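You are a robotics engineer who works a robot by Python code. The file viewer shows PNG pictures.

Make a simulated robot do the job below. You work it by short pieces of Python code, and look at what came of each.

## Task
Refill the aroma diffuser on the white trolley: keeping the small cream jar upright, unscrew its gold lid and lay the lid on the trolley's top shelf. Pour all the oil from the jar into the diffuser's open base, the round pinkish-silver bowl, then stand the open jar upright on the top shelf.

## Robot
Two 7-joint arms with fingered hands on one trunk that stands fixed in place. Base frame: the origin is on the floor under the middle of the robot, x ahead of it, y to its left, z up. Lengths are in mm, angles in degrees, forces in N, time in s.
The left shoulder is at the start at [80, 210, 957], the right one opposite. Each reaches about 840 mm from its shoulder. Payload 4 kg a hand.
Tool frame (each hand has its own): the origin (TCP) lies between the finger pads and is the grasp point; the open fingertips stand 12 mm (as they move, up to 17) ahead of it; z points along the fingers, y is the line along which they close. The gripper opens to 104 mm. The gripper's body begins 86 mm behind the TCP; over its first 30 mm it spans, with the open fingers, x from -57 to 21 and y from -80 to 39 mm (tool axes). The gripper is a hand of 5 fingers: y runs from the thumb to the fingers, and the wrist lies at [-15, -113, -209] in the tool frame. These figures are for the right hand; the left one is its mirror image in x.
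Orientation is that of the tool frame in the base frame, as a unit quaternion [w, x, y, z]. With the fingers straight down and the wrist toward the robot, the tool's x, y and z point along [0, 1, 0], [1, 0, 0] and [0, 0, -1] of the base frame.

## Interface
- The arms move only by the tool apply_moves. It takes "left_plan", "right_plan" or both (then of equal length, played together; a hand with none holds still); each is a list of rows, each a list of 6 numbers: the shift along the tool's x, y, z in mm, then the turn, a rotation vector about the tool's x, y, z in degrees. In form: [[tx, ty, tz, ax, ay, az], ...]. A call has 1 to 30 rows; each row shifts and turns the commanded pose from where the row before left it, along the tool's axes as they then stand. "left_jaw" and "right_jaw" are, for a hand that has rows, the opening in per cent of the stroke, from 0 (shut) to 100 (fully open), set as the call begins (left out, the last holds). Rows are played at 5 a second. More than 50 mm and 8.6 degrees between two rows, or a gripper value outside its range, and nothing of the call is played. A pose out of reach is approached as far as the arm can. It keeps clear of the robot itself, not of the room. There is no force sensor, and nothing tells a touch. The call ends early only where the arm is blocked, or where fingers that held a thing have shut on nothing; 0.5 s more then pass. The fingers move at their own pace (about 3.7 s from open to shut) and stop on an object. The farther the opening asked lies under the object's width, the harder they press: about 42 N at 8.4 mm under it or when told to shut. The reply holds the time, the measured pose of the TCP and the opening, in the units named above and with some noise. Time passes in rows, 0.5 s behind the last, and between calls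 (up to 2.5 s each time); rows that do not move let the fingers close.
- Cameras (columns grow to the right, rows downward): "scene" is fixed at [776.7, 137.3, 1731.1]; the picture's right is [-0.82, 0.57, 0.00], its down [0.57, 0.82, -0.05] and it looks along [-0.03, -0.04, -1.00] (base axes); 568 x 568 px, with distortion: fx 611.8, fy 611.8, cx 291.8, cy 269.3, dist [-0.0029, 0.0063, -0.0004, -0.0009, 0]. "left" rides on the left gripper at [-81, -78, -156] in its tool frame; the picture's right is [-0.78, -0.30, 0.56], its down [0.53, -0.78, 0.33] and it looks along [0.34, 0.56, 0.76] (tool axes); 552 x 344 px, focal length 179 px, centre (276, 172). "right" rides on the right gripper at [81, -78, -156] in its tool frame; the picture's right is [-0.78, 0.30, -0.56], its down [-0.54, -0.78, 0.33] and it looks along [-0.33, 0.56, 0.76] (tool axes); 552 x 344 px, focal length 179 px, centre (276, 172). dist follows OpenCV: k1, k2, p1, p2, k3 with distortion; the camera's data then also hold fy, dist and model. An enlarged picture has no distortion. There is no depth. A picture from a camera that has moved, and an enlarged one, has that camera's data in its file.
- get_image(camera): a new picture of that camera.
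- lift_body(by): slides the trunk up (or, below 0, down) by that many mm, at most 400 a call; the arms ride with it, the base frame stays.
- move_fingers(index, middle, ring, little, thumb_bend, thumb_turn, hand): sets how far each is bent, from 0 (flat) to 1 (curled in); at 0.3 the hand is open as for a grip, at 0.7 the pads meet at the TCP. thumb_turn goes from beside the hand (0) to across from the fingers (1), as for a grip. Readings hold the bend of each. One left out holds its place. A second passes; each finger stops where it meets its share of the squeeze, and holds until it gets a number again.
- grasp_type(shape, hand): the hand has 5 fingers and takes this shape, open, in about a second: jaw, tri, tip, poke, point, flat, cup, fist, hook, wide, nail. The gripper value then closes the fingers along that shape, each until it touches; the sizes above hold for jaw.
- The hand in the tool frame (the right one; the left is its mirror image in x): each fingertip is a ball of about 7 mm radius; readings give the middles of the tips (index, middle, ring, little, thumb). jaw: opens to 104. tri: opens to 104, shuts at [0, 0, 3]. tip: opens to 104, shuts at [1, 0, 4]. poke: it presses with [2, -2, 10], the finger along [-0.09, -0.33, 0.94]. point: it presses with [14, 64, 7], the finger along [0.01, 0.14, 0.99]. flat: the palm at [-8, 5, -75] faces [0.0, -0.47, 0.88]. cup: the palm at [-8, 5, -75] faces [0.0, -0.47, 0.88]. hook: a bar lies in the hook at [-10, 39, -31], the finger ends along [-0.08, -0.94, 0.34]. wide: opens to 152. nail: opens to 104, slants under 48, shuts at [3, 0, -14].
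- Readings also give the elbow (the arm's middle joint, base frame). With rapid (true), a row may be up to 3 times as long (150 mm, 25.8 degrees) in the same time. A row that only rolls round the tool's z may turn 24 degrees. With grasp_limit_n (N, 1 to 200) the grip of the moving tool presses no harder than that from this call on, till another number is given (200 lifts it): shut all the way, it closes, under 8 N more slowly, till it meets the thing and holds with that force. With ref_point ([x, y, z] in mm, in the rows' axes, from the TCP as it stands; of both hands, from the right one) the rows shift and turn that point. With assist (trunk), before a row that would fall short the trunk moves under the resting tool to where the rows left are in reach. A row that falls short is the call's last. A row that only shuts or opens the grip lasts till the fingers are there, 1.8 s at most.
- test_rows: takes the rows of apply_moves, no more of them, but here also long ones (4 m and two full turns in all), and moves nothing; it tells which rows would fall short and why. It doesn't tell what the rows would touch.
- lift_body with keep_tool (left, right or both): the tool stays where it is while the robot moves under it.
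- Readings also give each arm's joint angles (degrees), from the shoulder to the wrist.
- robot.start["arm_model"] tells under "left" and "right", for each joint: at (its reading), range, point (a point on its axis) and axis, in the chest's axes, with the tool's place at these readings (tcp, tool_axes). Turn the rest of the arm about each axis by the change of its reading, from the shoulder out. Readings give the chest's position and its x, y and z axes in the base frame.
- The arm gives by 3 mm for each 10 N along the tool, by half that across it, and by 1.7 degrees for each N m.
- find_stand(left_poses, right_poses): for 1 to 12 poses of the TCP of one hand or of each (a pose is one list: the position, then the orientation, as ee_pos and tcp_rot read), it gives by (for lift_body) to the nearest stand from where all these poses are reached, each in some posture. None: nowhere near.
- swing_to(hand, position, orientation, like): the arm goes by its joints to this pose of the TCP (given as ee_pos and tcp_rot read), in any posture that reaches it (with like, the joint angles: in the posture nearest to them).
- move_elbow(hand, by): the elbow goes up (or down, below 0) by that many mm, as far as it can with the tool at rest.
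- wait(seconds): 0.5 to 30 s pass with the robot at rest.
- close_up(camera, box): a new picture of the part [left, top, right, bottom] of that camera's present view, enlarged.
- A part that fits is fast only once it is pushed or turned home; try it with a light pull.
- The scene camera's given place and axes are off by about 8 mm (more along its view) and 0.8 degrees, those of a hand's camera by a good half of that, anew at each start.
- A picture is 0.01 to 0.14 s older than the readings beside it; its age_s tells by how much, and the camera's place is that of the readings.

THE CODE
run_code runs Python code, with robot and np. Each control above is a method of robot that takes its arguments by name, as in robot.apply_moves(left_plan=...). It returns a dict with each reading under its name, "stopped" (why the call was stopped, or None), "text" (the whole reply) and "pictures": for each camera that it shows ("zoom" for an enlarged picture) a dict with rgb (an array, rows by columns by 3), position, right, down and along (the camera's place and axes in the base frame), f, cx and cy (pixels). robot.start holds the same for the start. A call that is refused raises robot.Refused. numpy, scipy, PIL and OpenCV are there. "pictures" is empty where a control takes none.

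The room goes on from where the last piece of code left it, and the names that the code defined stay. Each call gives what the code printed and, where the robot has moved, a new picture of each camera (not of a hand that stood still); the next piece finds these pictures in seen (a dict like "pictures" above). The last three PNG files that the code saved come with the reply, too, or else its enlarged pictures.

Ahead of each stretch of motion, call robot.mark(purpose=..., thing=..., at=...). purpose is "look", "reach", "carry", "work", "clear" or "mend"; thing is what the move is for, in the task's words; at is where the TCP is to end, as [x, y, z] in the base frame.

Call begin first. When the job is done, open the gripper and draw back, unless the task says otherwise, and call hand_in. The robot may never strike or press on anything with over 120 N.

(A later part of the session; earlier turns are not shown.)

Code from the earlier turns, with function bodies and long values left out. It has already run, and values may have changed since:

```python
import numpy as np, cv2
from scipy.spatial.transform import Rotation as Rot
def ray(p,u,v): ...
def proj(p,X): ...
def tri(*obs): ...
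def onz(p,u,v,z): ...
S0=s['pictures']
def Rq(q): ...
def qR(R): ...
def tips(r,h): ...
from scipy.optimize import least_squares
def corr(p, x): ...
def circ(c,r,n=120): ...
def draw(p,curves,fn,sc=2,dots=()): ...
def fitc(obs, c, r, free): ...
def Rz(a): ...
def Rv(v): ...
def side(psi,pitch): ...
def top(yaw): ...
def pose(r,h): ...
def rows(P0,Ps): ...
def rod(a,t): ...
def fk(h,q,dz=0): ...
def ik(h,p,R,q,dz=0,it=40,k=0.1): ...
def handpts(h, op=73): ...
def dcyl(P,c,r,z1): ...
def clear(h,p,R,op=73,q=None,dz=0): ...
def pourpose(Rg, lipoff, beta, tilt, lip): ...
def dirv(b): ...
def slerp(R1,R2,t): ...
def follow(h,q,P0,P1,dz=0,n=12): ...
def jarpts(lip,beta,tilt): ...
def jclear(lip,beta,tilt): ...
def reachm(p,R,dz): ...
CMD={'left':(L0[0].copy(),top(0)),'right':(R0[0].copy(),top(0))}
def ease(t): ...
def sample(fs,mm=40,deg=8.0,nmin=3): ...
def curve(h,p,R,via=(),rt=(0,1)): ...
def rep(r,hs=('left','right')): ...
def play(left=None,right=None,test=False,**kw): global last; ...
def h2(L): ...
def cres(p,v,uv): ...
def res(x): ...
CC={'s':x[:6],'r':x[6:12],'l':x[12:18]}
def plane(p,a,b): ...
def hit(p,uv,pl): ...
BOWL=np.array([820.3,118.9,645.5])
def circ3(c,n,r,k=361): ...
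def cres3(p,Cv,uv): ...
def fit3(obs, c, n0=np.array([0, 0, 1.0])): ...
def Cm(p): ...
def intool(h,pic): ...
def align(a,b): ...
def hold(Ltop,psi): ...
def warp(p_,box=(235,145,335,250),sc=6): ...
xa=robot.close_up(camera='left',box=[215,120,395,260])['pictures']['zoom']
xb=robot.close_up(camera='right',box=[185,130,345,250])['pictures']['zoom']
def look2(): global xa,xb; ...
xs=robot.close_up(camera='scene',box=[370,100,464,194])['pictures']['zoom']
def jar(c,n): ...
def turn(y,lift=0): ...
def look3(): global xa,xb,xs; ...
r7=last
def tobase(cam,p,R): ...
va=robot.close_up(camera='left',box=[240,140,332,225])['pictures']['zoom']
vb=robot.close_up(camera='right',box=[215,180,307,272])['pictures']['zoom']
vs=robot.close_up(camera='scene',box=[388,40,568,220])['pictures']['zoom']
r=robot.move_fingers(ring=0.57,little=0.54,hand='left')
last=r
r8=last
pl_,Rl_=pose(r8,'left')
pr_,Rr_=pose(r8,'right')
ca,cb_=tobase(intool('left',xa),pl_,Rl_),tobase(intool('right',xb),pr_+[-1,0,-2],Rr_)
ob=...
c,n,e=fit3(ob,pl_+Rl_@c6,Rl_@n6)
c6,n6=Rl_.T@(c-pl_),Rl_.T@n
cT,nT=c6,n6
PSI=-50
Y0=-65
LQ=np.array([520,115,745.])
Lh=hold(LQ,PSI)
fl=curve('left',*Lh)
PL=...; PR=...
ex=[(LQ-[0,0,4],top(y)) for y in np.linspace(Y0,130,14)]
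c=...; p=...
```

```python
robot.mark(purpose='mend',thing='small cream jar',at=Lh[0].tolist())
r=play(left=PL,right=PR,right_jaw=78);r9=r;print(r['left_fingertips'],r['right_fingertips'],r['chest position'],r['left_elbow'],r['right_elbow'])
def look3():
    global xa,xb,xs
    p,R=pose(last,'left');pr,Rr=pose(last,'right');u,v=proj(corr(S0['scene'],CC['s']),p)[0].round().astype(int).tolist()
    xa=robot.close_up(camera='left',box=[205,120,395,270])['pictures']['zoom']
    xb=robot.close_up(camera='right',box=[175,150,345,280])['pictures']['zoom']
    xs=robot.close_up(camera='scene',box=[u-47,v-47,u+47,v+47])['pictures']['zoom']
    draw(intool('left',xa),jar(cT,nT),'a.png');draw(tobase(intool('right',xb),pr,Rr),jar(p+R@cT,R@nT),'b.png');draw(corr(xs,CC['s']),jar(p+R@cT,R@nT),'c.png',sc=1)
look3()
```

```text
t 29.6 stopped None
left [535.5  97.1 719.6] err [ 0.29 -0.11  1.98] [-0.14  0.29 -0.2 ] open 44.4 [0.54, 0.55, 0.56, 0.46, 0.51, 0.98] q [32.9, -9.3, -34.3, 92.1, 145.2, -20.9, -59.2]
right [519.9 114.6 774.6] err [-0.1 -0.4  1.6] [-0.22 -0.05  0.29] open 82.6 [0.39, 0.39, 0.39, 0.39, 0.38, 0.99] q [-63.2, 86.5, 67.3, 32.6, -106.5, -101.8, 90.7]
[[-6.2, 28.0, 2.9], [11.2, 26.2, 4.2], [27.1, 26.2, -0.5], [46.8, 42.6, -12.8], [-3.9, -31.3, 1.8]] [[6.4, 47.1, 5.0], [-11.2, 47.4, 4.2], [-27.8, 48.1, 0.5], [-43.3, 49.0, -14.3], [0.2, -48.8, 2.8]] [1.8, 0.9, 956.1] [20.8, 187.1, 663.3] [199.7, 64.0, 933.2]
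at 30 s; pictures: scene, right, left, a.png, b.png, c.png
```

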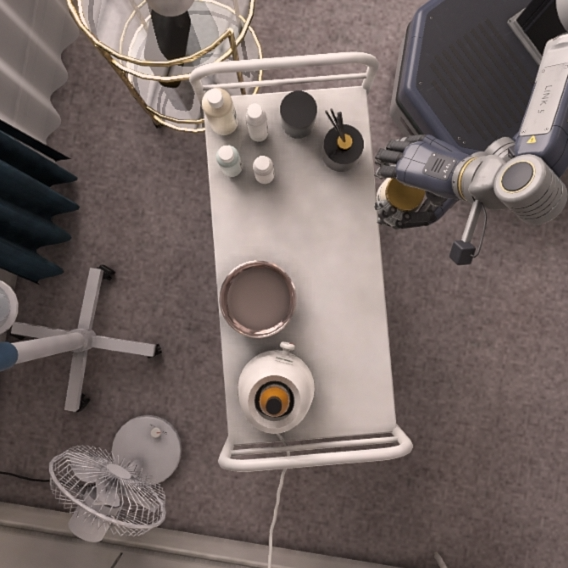

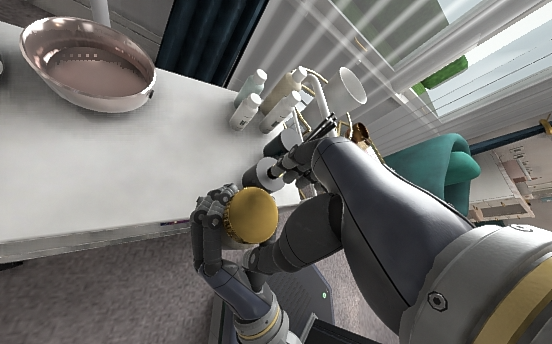

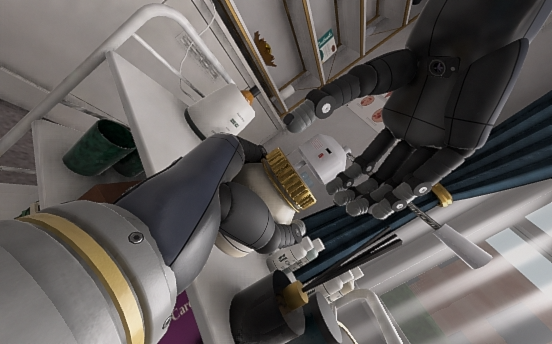

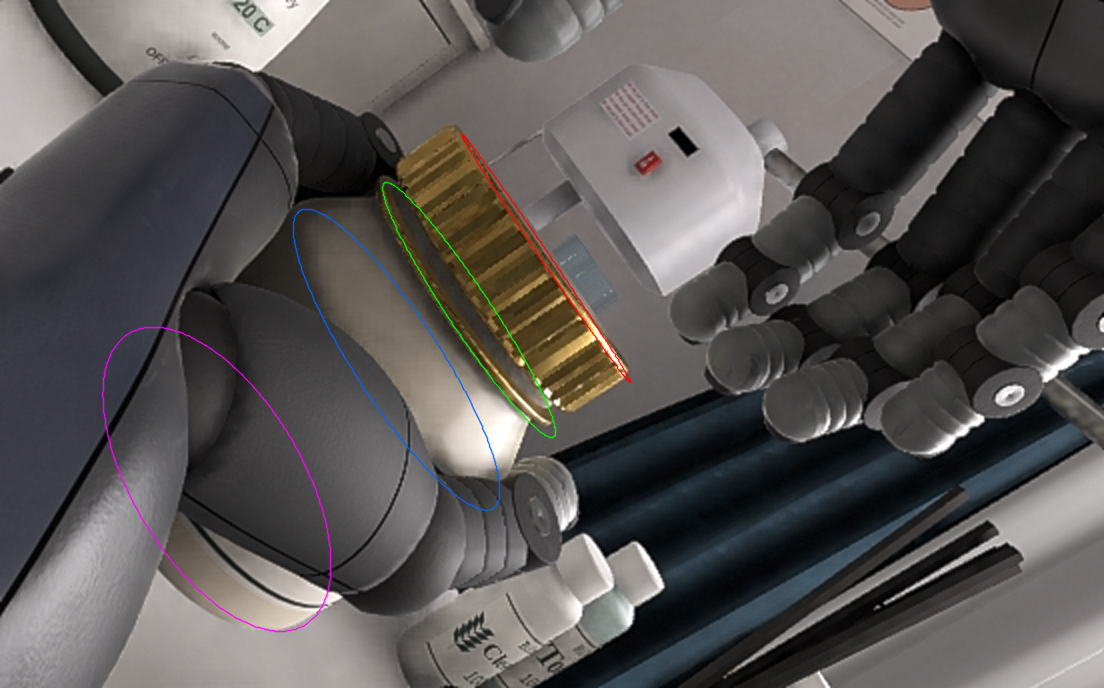

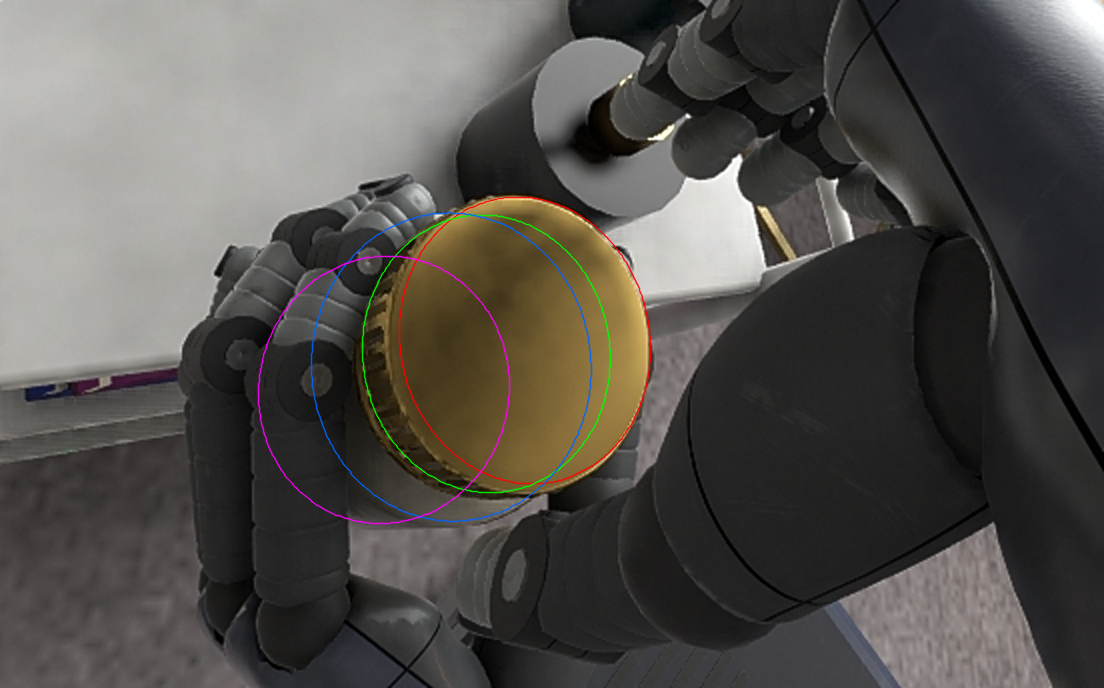

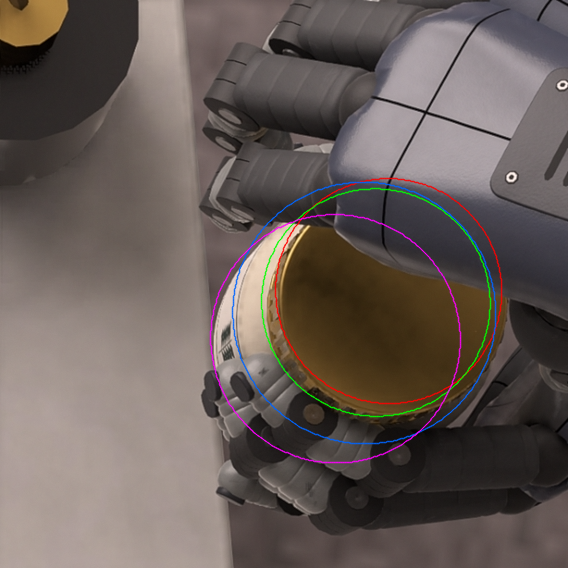

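```python
pl_,Rl_=pose(r9,'left');pr_,Rr_=pose(r9,'right');cam=intool('left',xa)
uv=np.array(h2([(700,310),(738,357),(797,407),(918,418),(527,25)]));T=tips(r9,'right')
o=least_squares(lambda d:(proj(cam,(T+d-pl_)@Rl_)-uv).ravel(),np.zeros(3));print(o.x,o.fun);d=o.x
obL=[(0,30.1,h2([(457,127),(500,186),(560,268),(628,368)])),(14,31,h2([(398,163),(568,411)])),(19,31,h2([(376,182),(420,280),(490,378),(548,428)])),(35,36.3,h2([(310,198),(490,478)])),(82,36,h2([(280,630),(210,612),(165,568)]))]
obR=[(0,30.1,h2([(391,340),(515,196),(650,340),(525,488),(430,440),(425,245),(615,245),(625,435)])),(19,31,h2([(355,360),(385,445),(450,492)]))]
c,n,e=fit3([(tobase(cam,pl_,Rl_),*k) for k in obL]+[(tobase(intool('right',xb),pr_+d,Rr_),*k) for k in obR],pl_+Rl_@cT);print('joint',Rr_.T@(c-pr_-d),n*57.3,e,Rl_.T@(c-pl_),Rl_.T@n)
cj,nj=c,n
c,n,e=fit3([(intool('right',xb),*k) for k in obR],np.array([0,0,28.]),np.array([0,0,-1.]));print('right',c,Rr_@n*57.3,e)
```

```text
[ 2.62 -2.13 -1.63] [-2.73  1.6  -0.63  1.9  -0.93 -0.45 -4.32  3.58  6.75 -5.19]
joint [ 1.22 -2.17 26.78] [ 2.   -0.58 57.26] 5.5 [-29.63   5.35 -16.68] [-0.97  0.14  0.21]
right [ 2.32 -2.21 24.6 ] [-0.15  1.04 57.29] 1.4
at 30 s; pictures: none, as the robot has not moved
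```

```python
cT,nT=Rl_.T@(cj-pl_),Rl_.T@nj
p,R=CMD['right'];tg=p+R@[3.8,-2.5,31.3]
PR,=sample([curve('right',tg,R,via=[tg+[0,0,15]])],mm=12)
robot.mark(purpose='mend',thing='gold lid',at=tg.tolist())
r=play(right=PR)
r=play(right=[PR[-1]],right_jaw=38);print(r['left_fingertips'],r['right_fingertips'])
look3()
```

```text
t 30.7 stopped None
left [535.5  96.9 719.6] err [ 0.29 -0.31  1.98] [-0.06  0.26 -0.26] open 44.4 [0.54, 0.55, 0.56, 0.46, 0.51, 0.98] q [32.8, -9.3, -34.3, 92.2, 145.1, -20.8, -59.1]
right [522.  118.6 741.7] err [-0.39 -0.27  0.  ] [-0.22 -0.05 -0.04] open 82.6 [0.39, 0.39, 0.39, 0.39, 0.38, 0.99] q [-61.9, 83.8, 67.6, 29.6, -104.6, -100.2, 94.5]
t 32.2 stopped None
left [537.3  96.6 718.6] err [ 2.09 -0.61  0.98] [ 0.09  0.19 -0.24] open 43.8 [0.54, 0.55, 0.56, 0.46, 0.51, 0.98] q [32.7, -9.2, -34.4, 92.2, 145.1, -20.7, -59.1]
right [523.  118.5 743.3] err [ 0.61 -0.37  1.6 ] [-0.22 -0.05 -0.04] open 41.9 [0.49, 0.5, 0.56, 0.57, 0.55, 1.0] q [-62.1, 83.8, 67.6, 30.0, -104.6, -100.1, 94.3]
[[-6.2, 28.0, 2.9], [11.2, 26.2, 4.2], [27.1, 26.2, -0.5], [46.8, 42.6, -12.8], [-3.9, -31.3, 1.8]] [[6.6, 34.2, 4.3], [-11.0, 32.9, 3.7], [-28.2, 24.4, 0.9], [-43.2, 25.7, -13.1], [0.6, -32.9, 3.3]]
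at 32 s; pictures: scene, right, a.png, b.png, c.png
```

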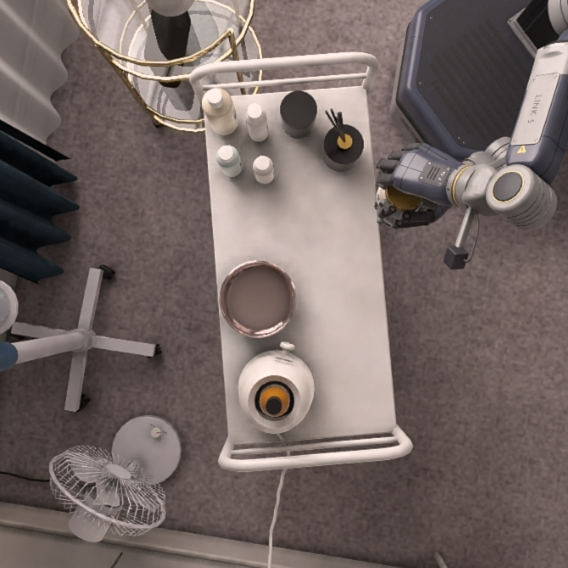

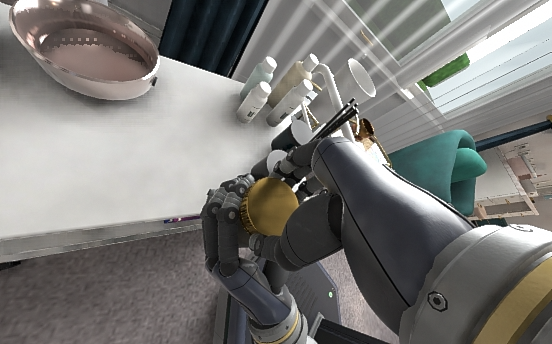

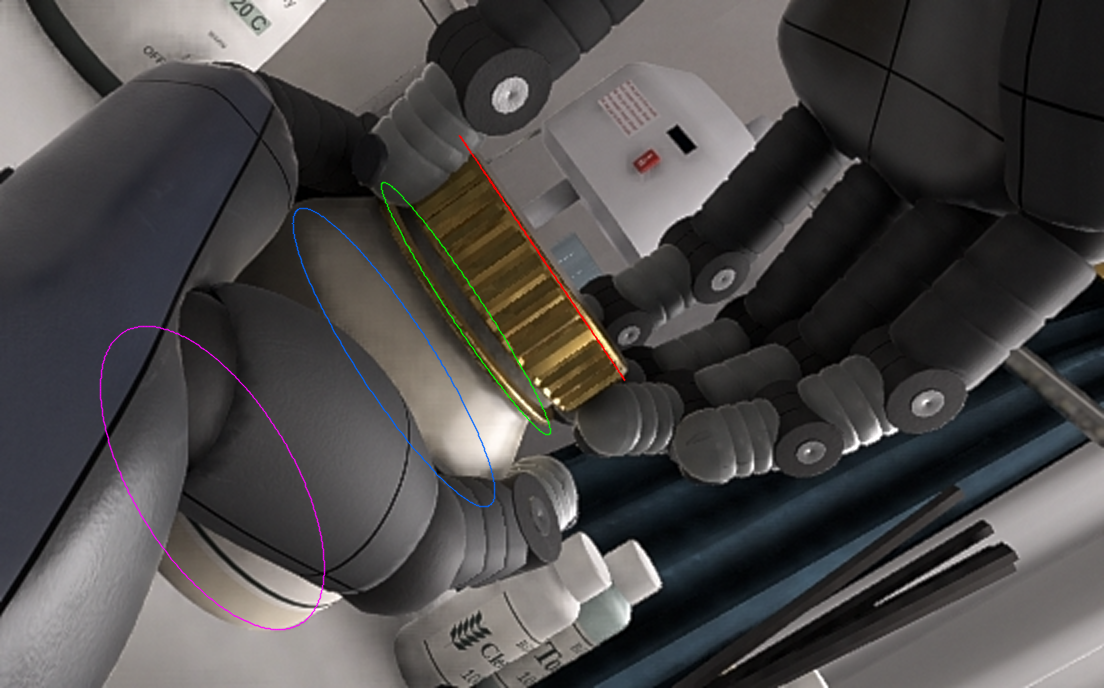

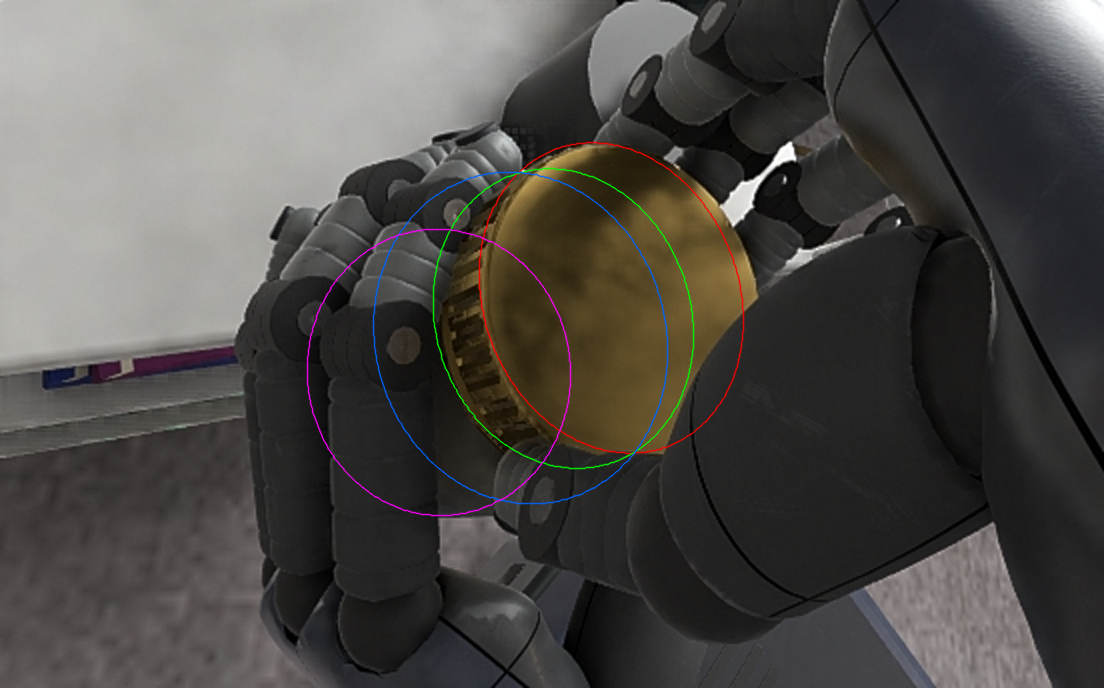

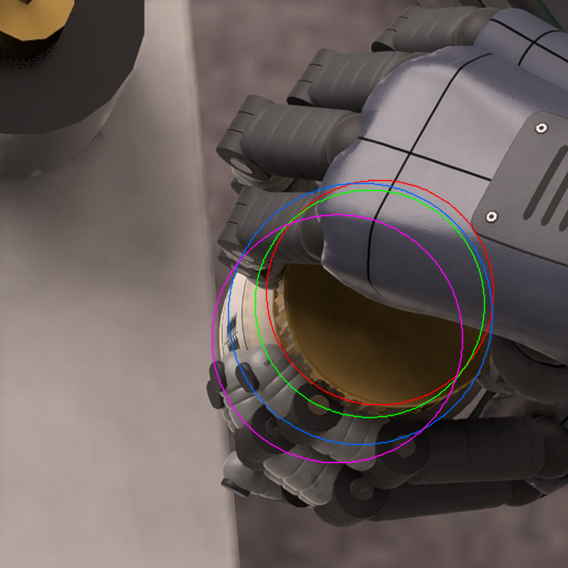

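```python
p,R=CMD['left'];top_c=p+R@cT
nT=side(0,4).T@[0,0,1]+[0,0.04,0];nT/=np.linalg.norm(nT)
cT=np.array([0,-1,-21.])+41.5*nT
PSI=-54;Ln=hold(top_c,PSI);print(Ln[0]-p,np.degrees(Rot.from_matrix(R.T@Ln[1]).as_rotvec()),cT)
f=curve('left',*Ln);PL=[f(t) for t in(0,0,0,0,.04,.15,.32,.52,.72,.9,1)]
if play(left=PL,test=True):
    robot.mark(purpose='mend',thing='small cream jar',at=Ln[0].tolist())
    r=play(left=PL,left_jaw=76);print(r['left_fingertips'],r['right_fingertips'])
    look3()
```

```text
[  0.27   1.37 -16.37] [ 5.2  14.01 -5.15] [-41.37   0.66 -23.89]
11 ['every row is in reach']
t 35.7 stopped None
left [536.4  97.9 702.2] err [ 0.92 -0.68  0.94] [-0.01  0.08 -0.12] open 78.5 [0.4, 0.4, 0.4, 0.39, 0.4, 0.99] q [11.2, -7.6, -12.1, 100.8, 71.6, -16.8, 12.8]
right [523.3 118.  742.8] err [ 0.91 -0.87  1.1 ] [-0.22 -0.05 -0.04] open 45.8 [0.5, 0.5, 0.57, 0.57, 0.55, 1.0] q [-62.1, 83.7, 67.6, 30.0, -104.6, -100.1, 94.3]
[[-6.1, 46.0, 4.3], [11.0, 47.0, 4.0], [28.6, 46.6, -0.3], [42.4, 48.2, -15.4], [0.3, -48.6, 3.6]] [[6.0, 32.4, 4.3], [-11.1, 31.9, 3.8], [-28.2, 24.4, 0.9], [-43.2, 25.7, -13.1], [-0.1, -34.8, 3.1]]
at 36 s; pictures: scene, right, left, a.png, b.png, c.png
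```

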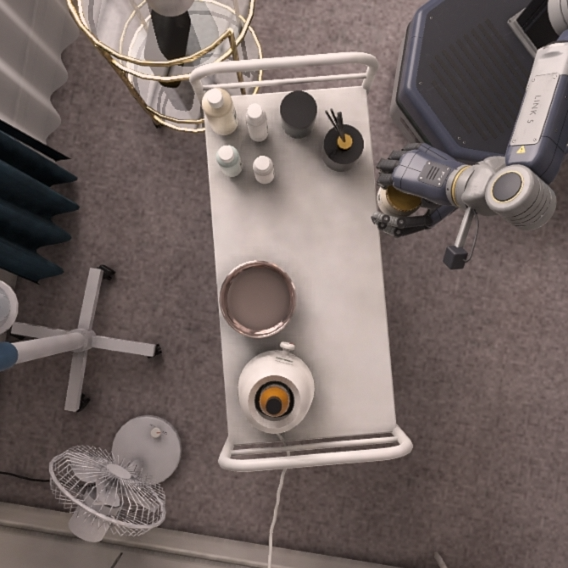

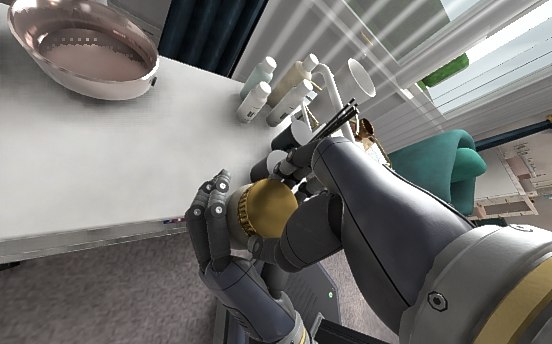

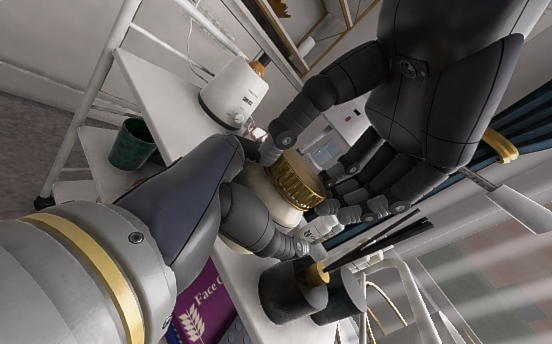

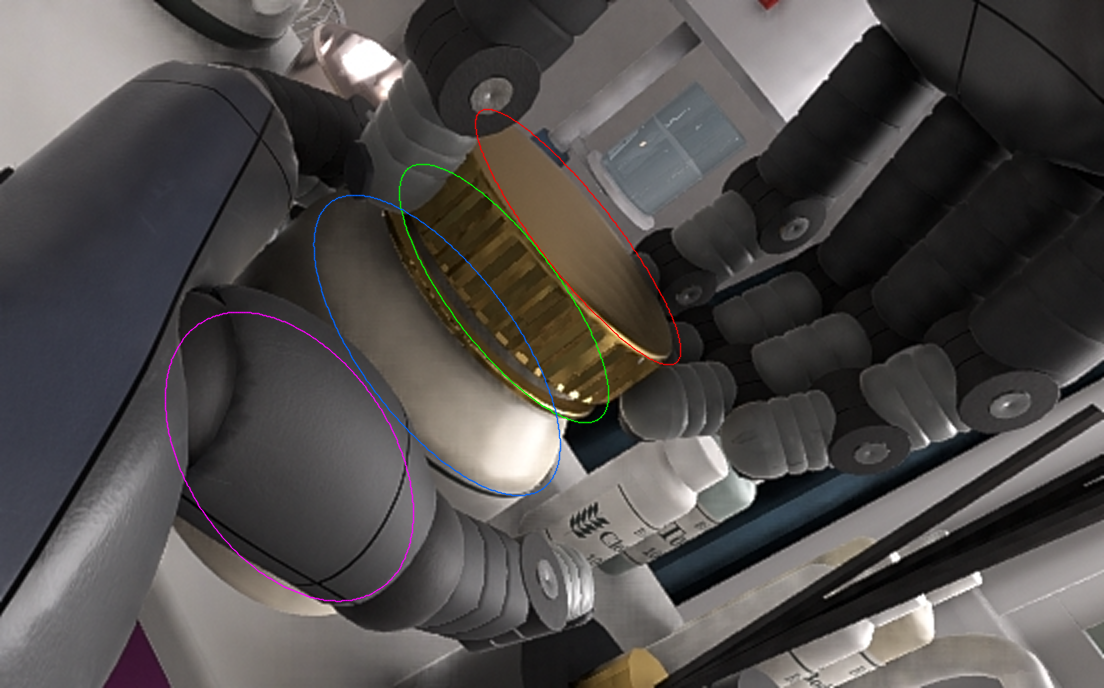

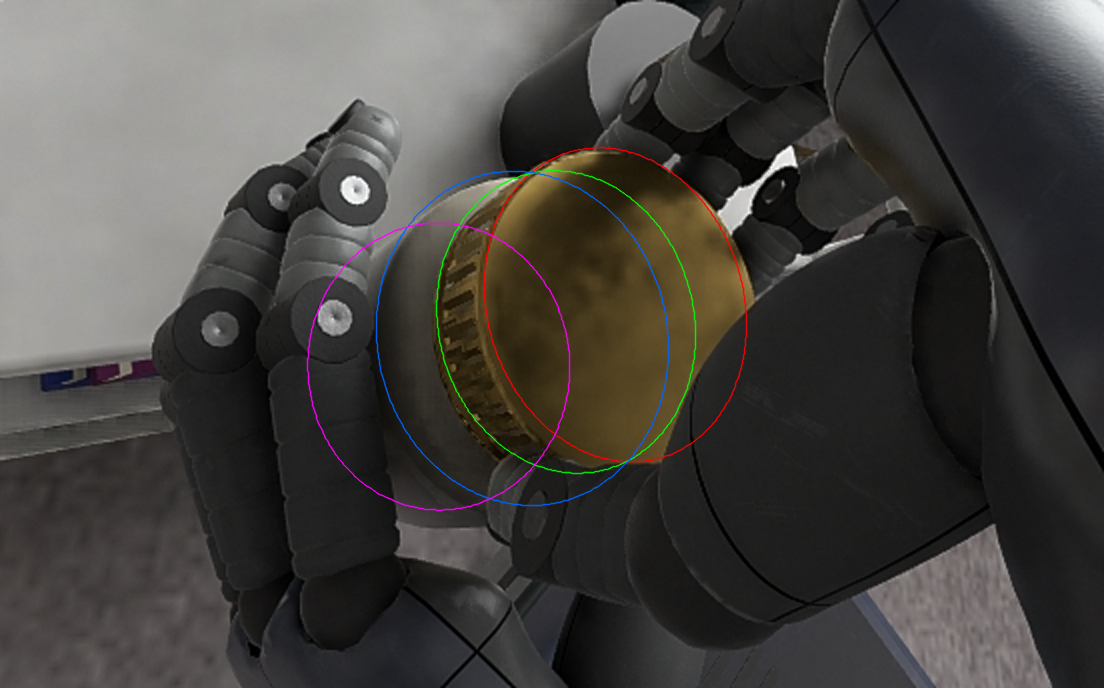

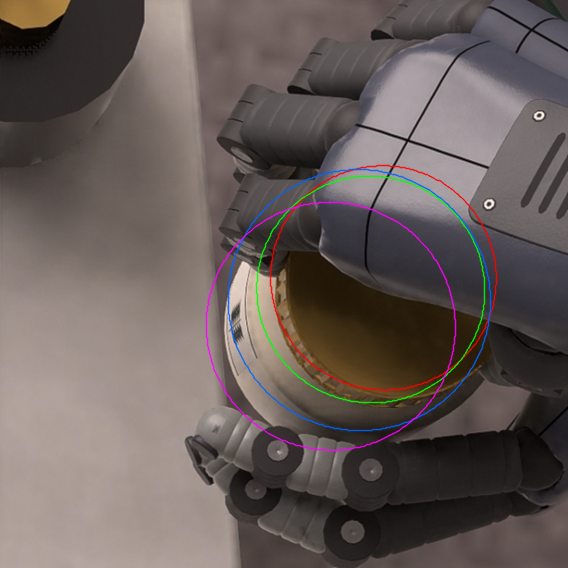

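```python
r=robot.move_fingers(index=0.62,middle=0.62,ring=0.62,little=0.6,thumb_bend=0.62,thumb_turn=1.0,hand='left');last=r;rep(r);print(r['left_fingertips'],r['right_fingertips'])
look3()
```

```text
t 37.0 stopped None
left [536.3  97.9 702.5] err [ 0.82 -0.68  1.24] [-0.26 -0.25 -0.02] open 54.8 [0.48, 0.55, 0.53, 0.54, 0.42, 1.0] q [11.2, -7.7, -12.2, 100.7, 72.1, -16.5, 12.3]
right [522.8 118.4 741.7] err [ 0.41 -0.47  0.  ] [ 0.   0.  -0.4] open 45.3 [0.5, 0.5, 0.57, 0.57, 0.55, 1.0] q [-62.0, 83.7, 67.6, 30.0, -104.5, -100.1, 94.4]
[[-8.1, 34.2, 5.2], [11.7, 24.5, 8.0], [28.1, 28.4, 1.7], [47.4, 29.6, -10.5], [1.6, -35.1, 4.9]] [[7.0, 33.3, 3.6], [-10.3, 33.7, 3.4], [-28.2, 24.4, 0.9], [-43.2, 25.7, -13.1], [1.4, -35.3, 3.4]]
at 37 s; pictures: scene, left, a.png, b.png, c.png
```

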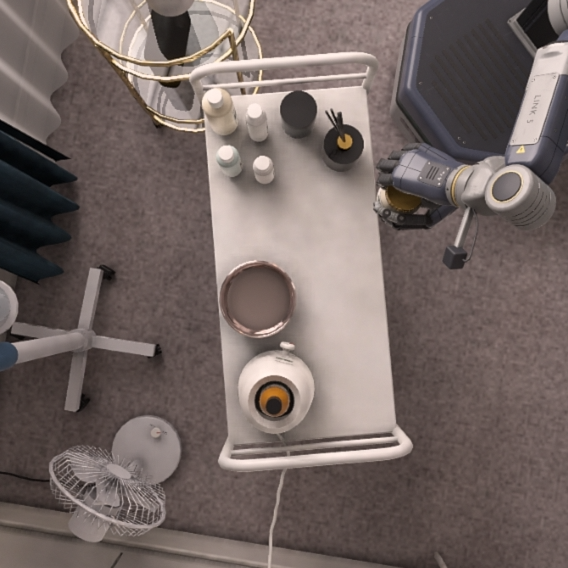

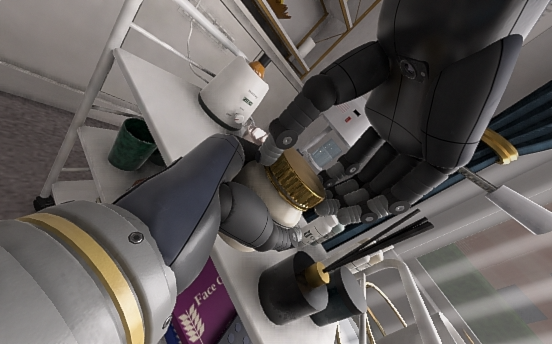

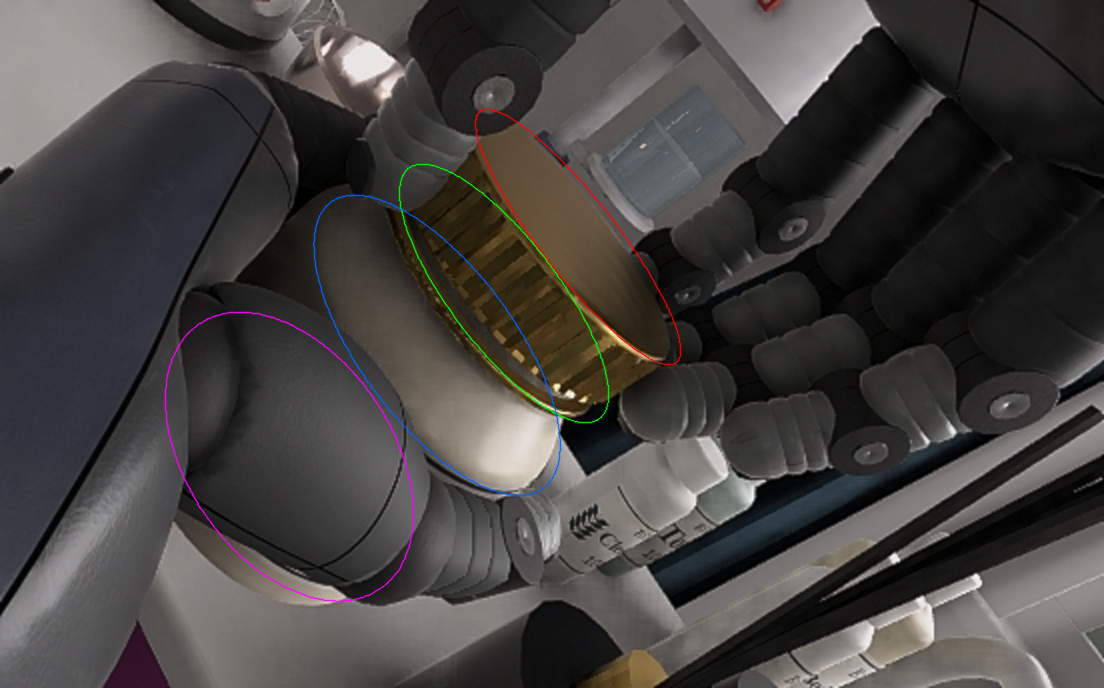

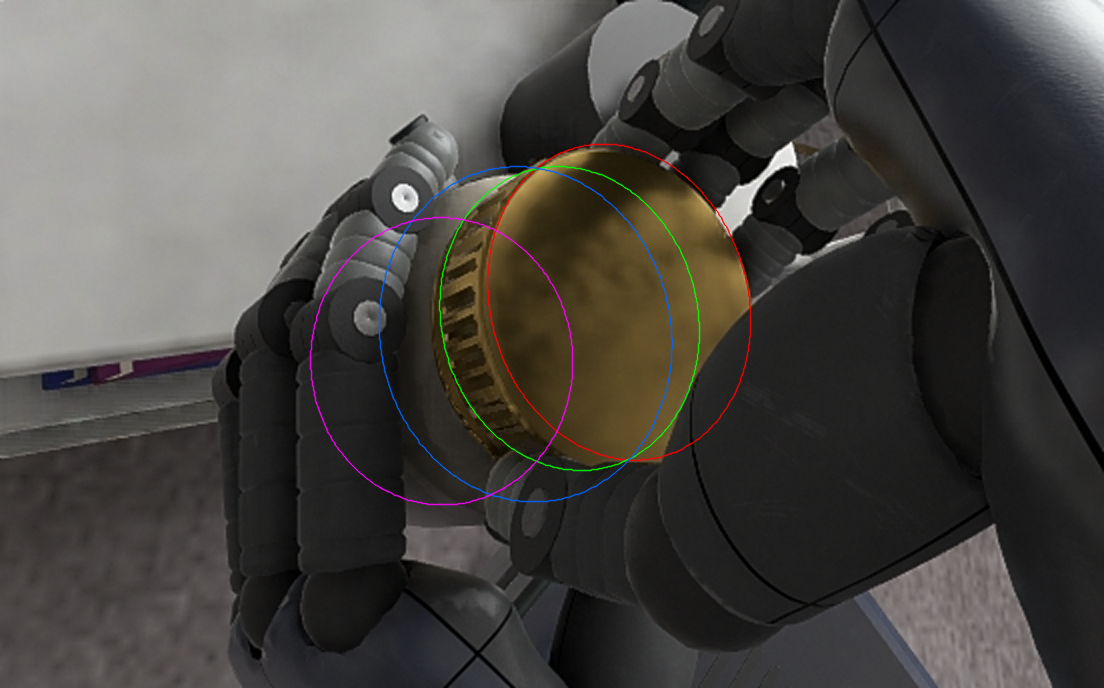

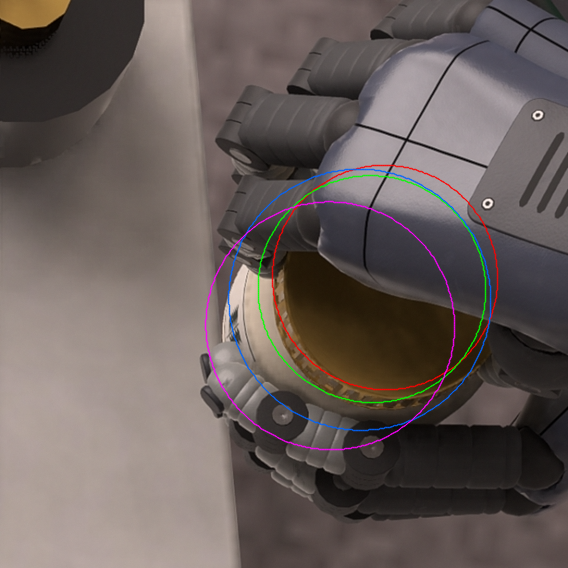

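```python
r10=last;pl_,Rl_=pose(r10,'left');pr_,Rr_=pose(r10,'right');cam=intool('left',xa)
obL=[(0,30.1,h2([(520,122),(580,182),(640,268),(670,345),(600,320),(530,235),(482,155)])),(19,31,h2([(386,210),(420,280),(490,360),(570,418)])),(35,36.3,h2([(340,196),(515,492),(555,455)])),(82,36,h2([(310,605),(240,585),(190,535)]))]
obR=[(0,30.1,h2([(479,300),(595,149),(750,295),(640,463),(520,410),(510,195),(700,200)])),(19,31,h2([(434,320),(455,400),(450,235)]))]
c,n,e=fit3([(cam,*k) for k in obL],cT,nT);print('left',c,n,Rl_@n*57.3,e);cT,nT=c,n
c,n,e=fit3([(intool('right',xb),*k) for k in obR],np.array([0,0,-5.]),np.array([0,0,-1.]));print('right',c,Rr_@n*57.3,e)
old=(xa,xb,xs)
nb=(Rl_@nT*2+Rr_@n);nb/=np.linalg.norm(nb);print(nb*57.3)
```

```text
left [-41.58   0.32 -28.73] [-1.    0.07 -0.05] [ 1.64  0.19 57.28] 4.4
right [-0.97  2.29 -3.44] [ 1.57  1.44 57.26] 1.6
[ 1.62  0.61 57.27]
at 37 s; pictures: none, as the robot has not moved
```

```python
p,R=CMD['left'];piv=cT-9*nT;Rn=align(nb,np.array([0,0,1.]))@R;pn=p+R@piv-Rn@piv
cR=np.array([-1.7,-0.3,0]);AX=CMD['right'][0]+CMD['right'][1]@cR
ys=[-64,-61,-57,-53,-49]
PR=[turn(y) for y in ys];PL=[(pn,Rn)]*len(ys)
robot.mark(purpose='work',thing='gold lid',at=PR[-1][0].tolist())
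r=play(left=PL,right=PR);print(r['left_fingertips'],r['right_fingertips'],r['right_elbow'])
look3()
```

```text
t 38.5 stopped None
left [538.4  99.5 701.9] err [1.95 0.56 0.37] [-0.13 -0.07  1.18] open 53.1 [0.5, 0.56, 0.55, 0.6, 0.43, 0.99] q [10.5, -7.7, -12.2, 100.0, 77.3, -14.0, 6.1]
right [520.9 119.1 743.2] err [-1.3  -0.21  1.5 ] [-0.29  0.13 -1.01] open 45.1 [0.49, 0.52, 0.57, 0.57, 0.55, 0.97] q [-69.6, 81.0, 68.8, 44.9, -104.7, -89.5, 75.3]
[[-7.9, 32.1, 5.8], [10.9, 22.5, 6.5], [29.2, 25.5, 1.9], [49.0, 21.9, -12.3], [0.2, -34.1, 3.2]] [[3.5, 33.8, 4.4], [-12.4, 29.6, 4.6], [-28.2, 24.4, 0.9], [-43.2, 25.7, -13.1], [7.3, -34.0, 2.9]] [163.4, 73.9, 902.3]
at 39 s; pictures: scene, right, a.png, b.png, c.png
```

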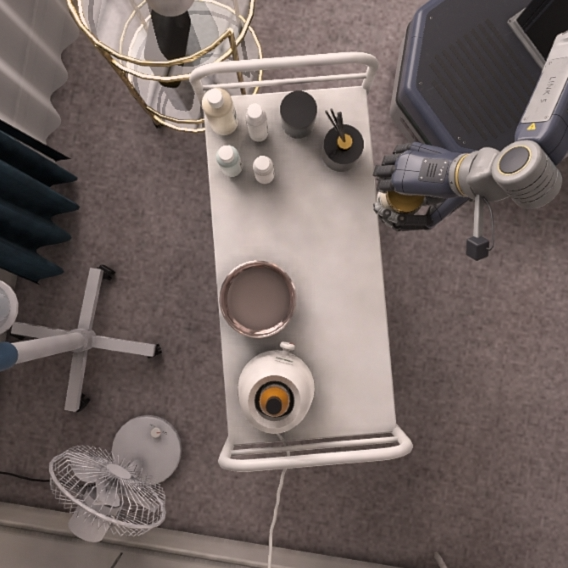

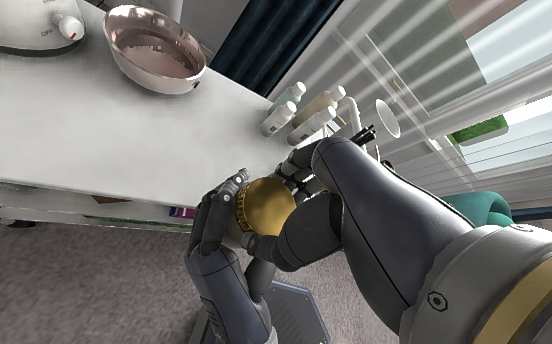

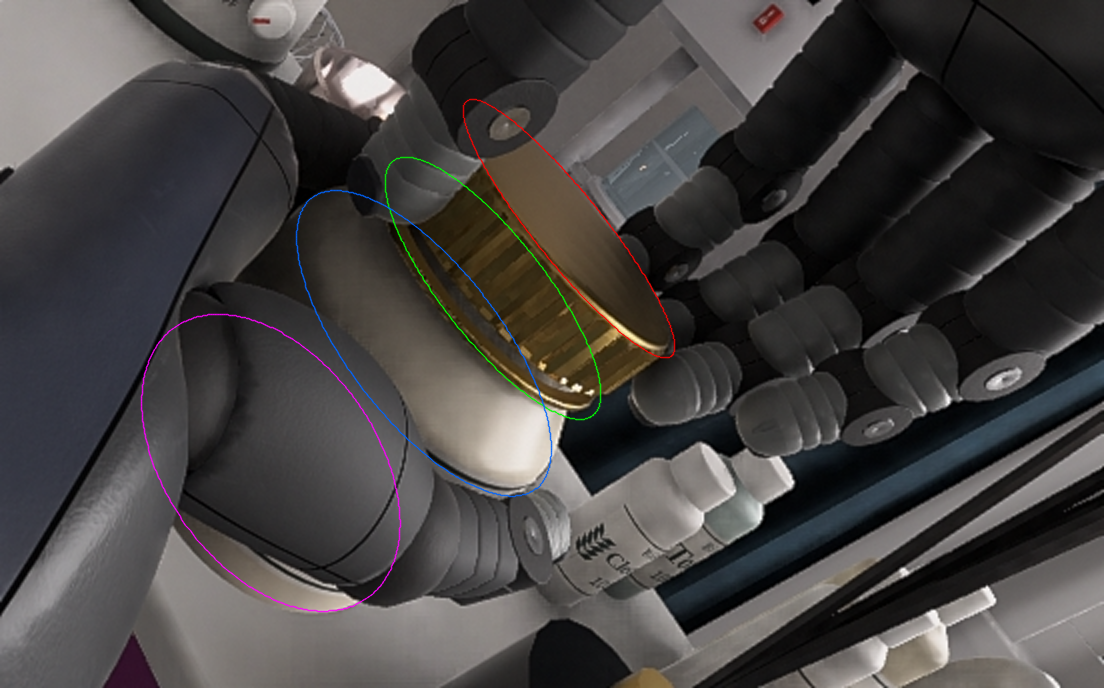

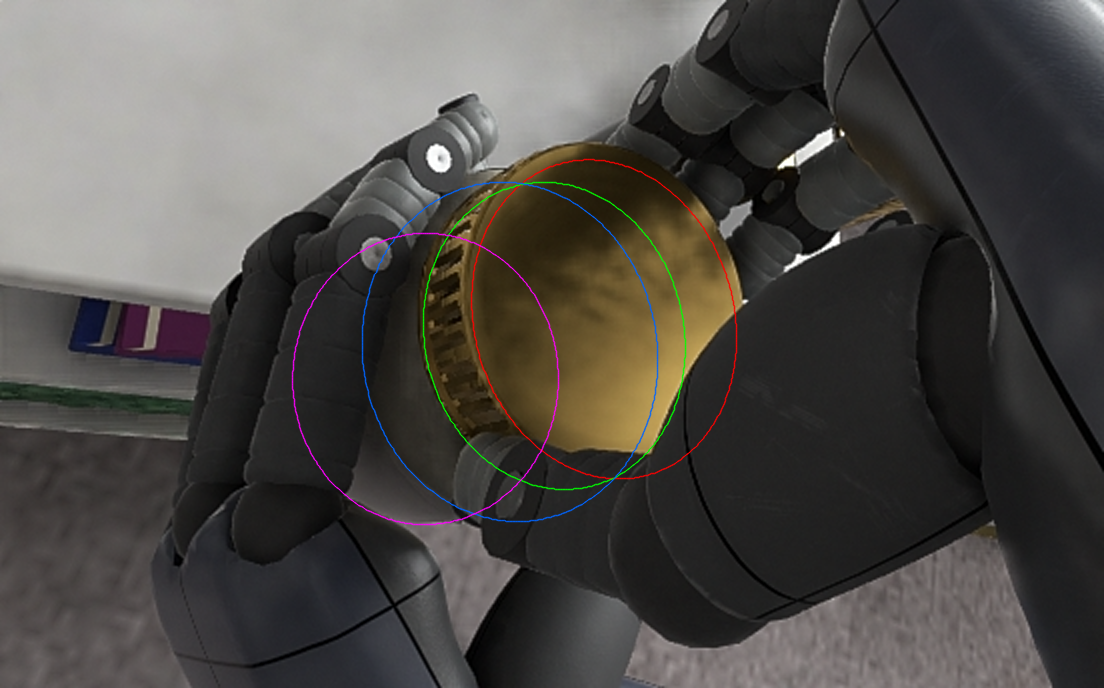

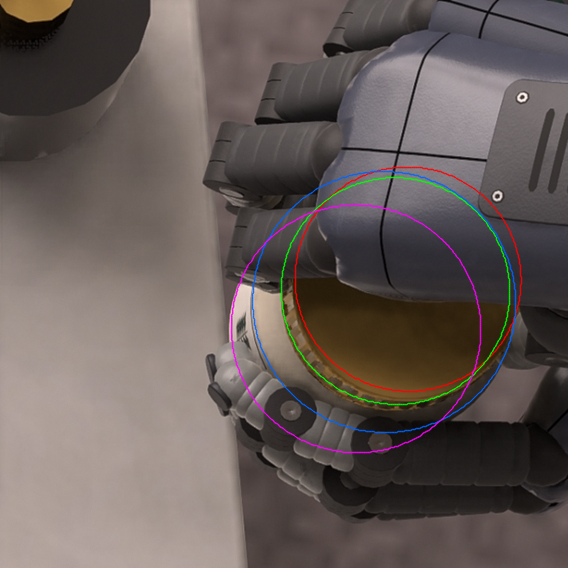

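```python
PR=[turn(y) for y in(-46,-42,-37)]
r=play(right=PR);print(r['left_fingertips'],r['right_fingertips'],r['right_elbow'])
look3()
```

```text
t 39.6 stopped None
left [538.9 102.2 704.5] err [2.45 3.26 2.97] [-0.13  0.27  1.56] open 52.3 [0.49, 0.56, 0.55, 0.6, 0.44, 0.99] q [10.6, -7.7, -12.0, 99.8, 77.2, -14.2, 6.4]
right [519.8 115.8 740.9] err [-2.18 -3.8  -0.8 ] [-0.26  0.26 -1.3 ] open 38.6 [0.51, 0.56, 0.57, 0.57, 0.58, 1.0] q [-74.2, 79.5, 70.5, 55.0, -102.3, -81.2, 60.8]
[[-8.8, 32.8, 5.1], [10.9, 22.5, 6.5], [29.2, 25.5, 1.9], [49.0, 21.5, -13.0], [-0.3, -33.5, 4.5]] [[6.3, 31.2, 3.9], [-9.0, 25.4, 3.7], [-28.2, 24.4, 0.9], [-43.2, 25.7, -13.1], [-17.4, -26.9, -0.6]] [141.7, 76.7, 896.2]
at 40 s; pictures: scene, right, a.png, b.png, c.png
```

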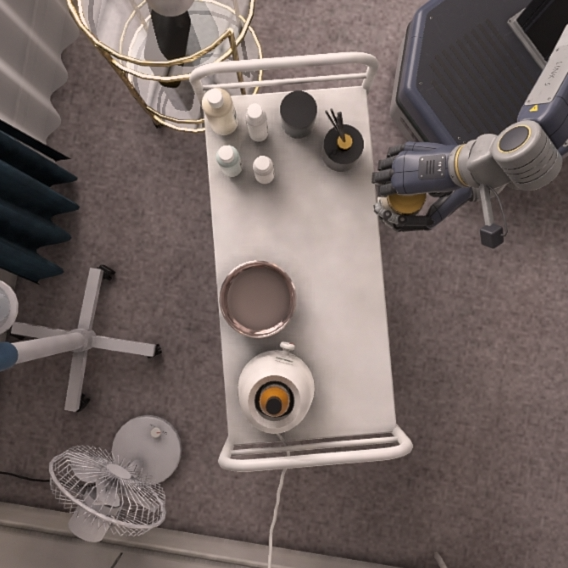

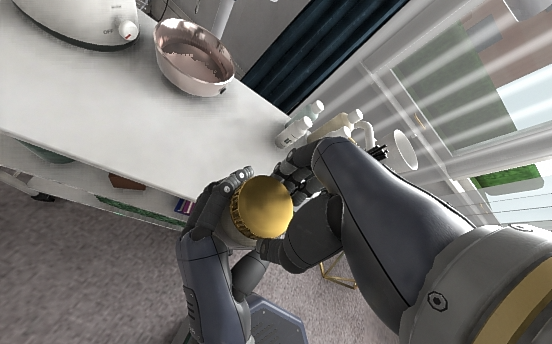

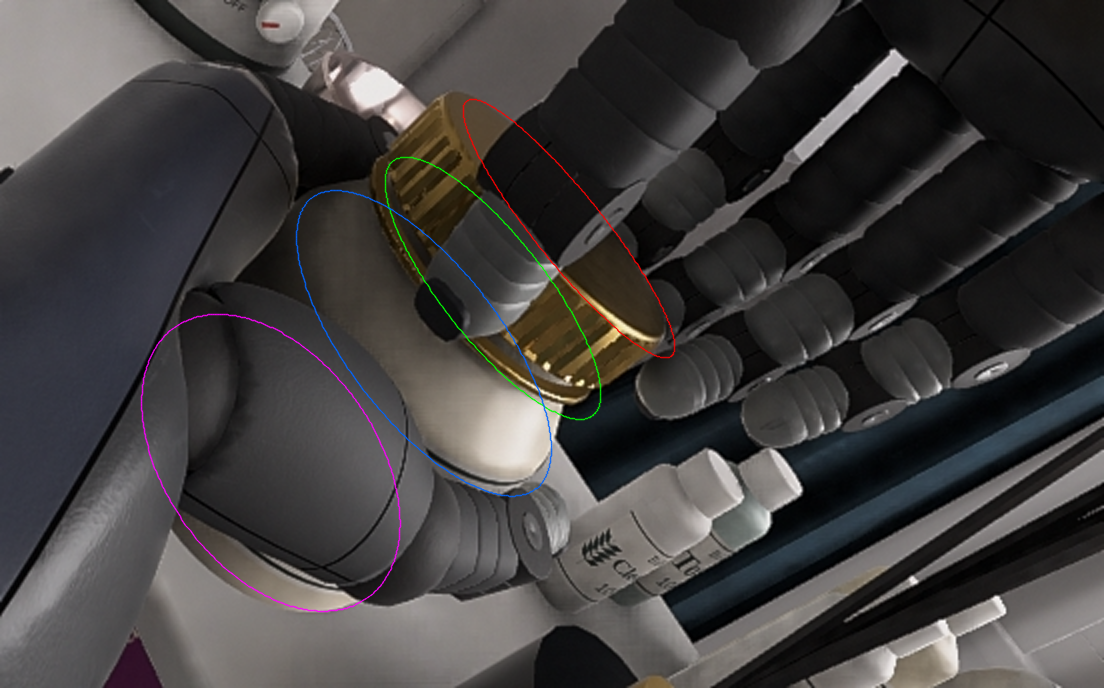

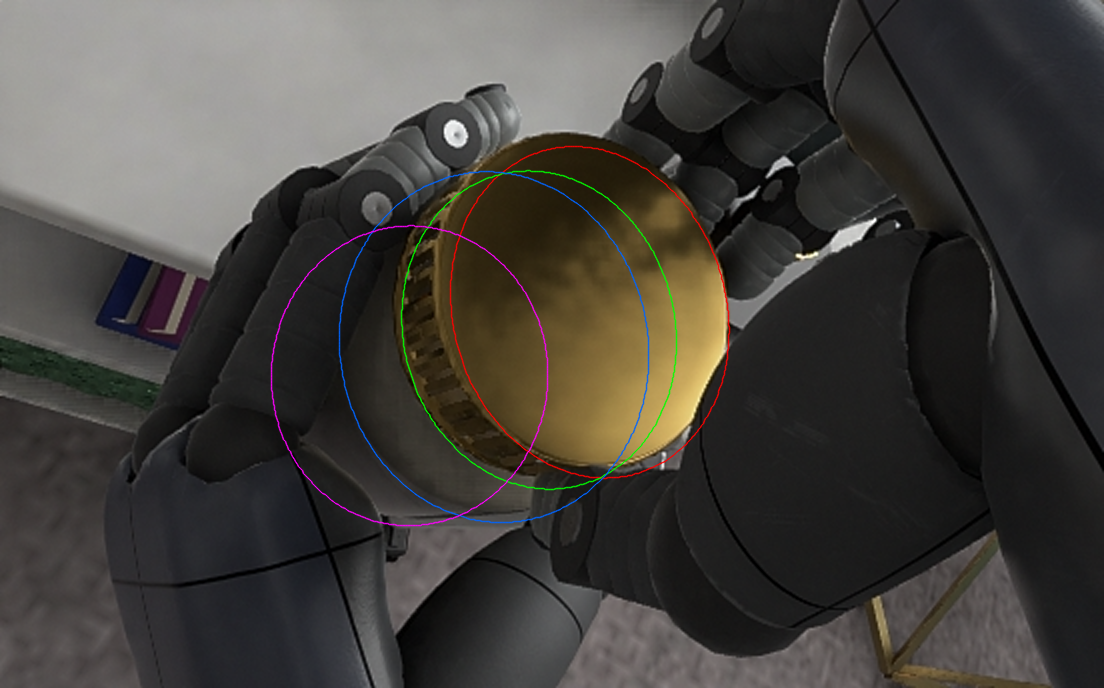

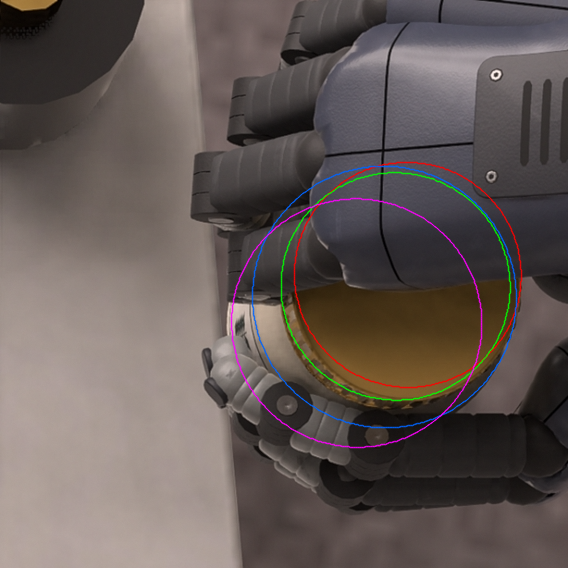

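```python
cR=np.array([-2.5,-0.3,0])
PR=[turn(y) for y in(-37,-37,-37,-37,-37,-40,-47,-55,-62,-66)]
robot.mark(purpose='mend',thing='gold lid',at=PR[-1][0].tolist())
r=play(right=PR,right_jaw=68);print(r['left_fingertips'],r['right_fingertips'],r['right_elbow'])
look3()
```

```text
t 42.8 stopped None
left [538.   98.1 703.7] err [ 1.55 -0.84  2.17] [-0.04 -0.06  0.17] open 53.5 [0.49, 0.57, 0.56, 0.59, 0.43, 1.0] q [10.6, -7.5, -11.7, 99.7, 79.2, -15.7, 4.2]
right [524.2 118.7 743.4] err [ 1.07 -0.47  1.7 ] [-0.18 -0.27  0.01] open 72.2 [0.42, 0.43, 0.42, 0.42, 0.43, 0.99] q [-61.6, 84.1, 67.8, 28.8, -104.9, -100.4, 95.6]
[[-9.1, 33.7, 6.0], [9.7, 21.6, 7.0], [29.3, 25.4, 1.5], [48.6, 21.8, -11.6], [1.5, -35.4, 3.3]] [[6.2, 43.1, 3.4], [-11.2, 43.6, 3.7], [-28.6, 42.8, 0.8], [-41.9, 45.5, -13.4], [0.0, -44.0, 3.4]] [205.6, 59.9, 919.9]
at 43 s; pictures: scene, right, left, a.png, b.png, c.png
```

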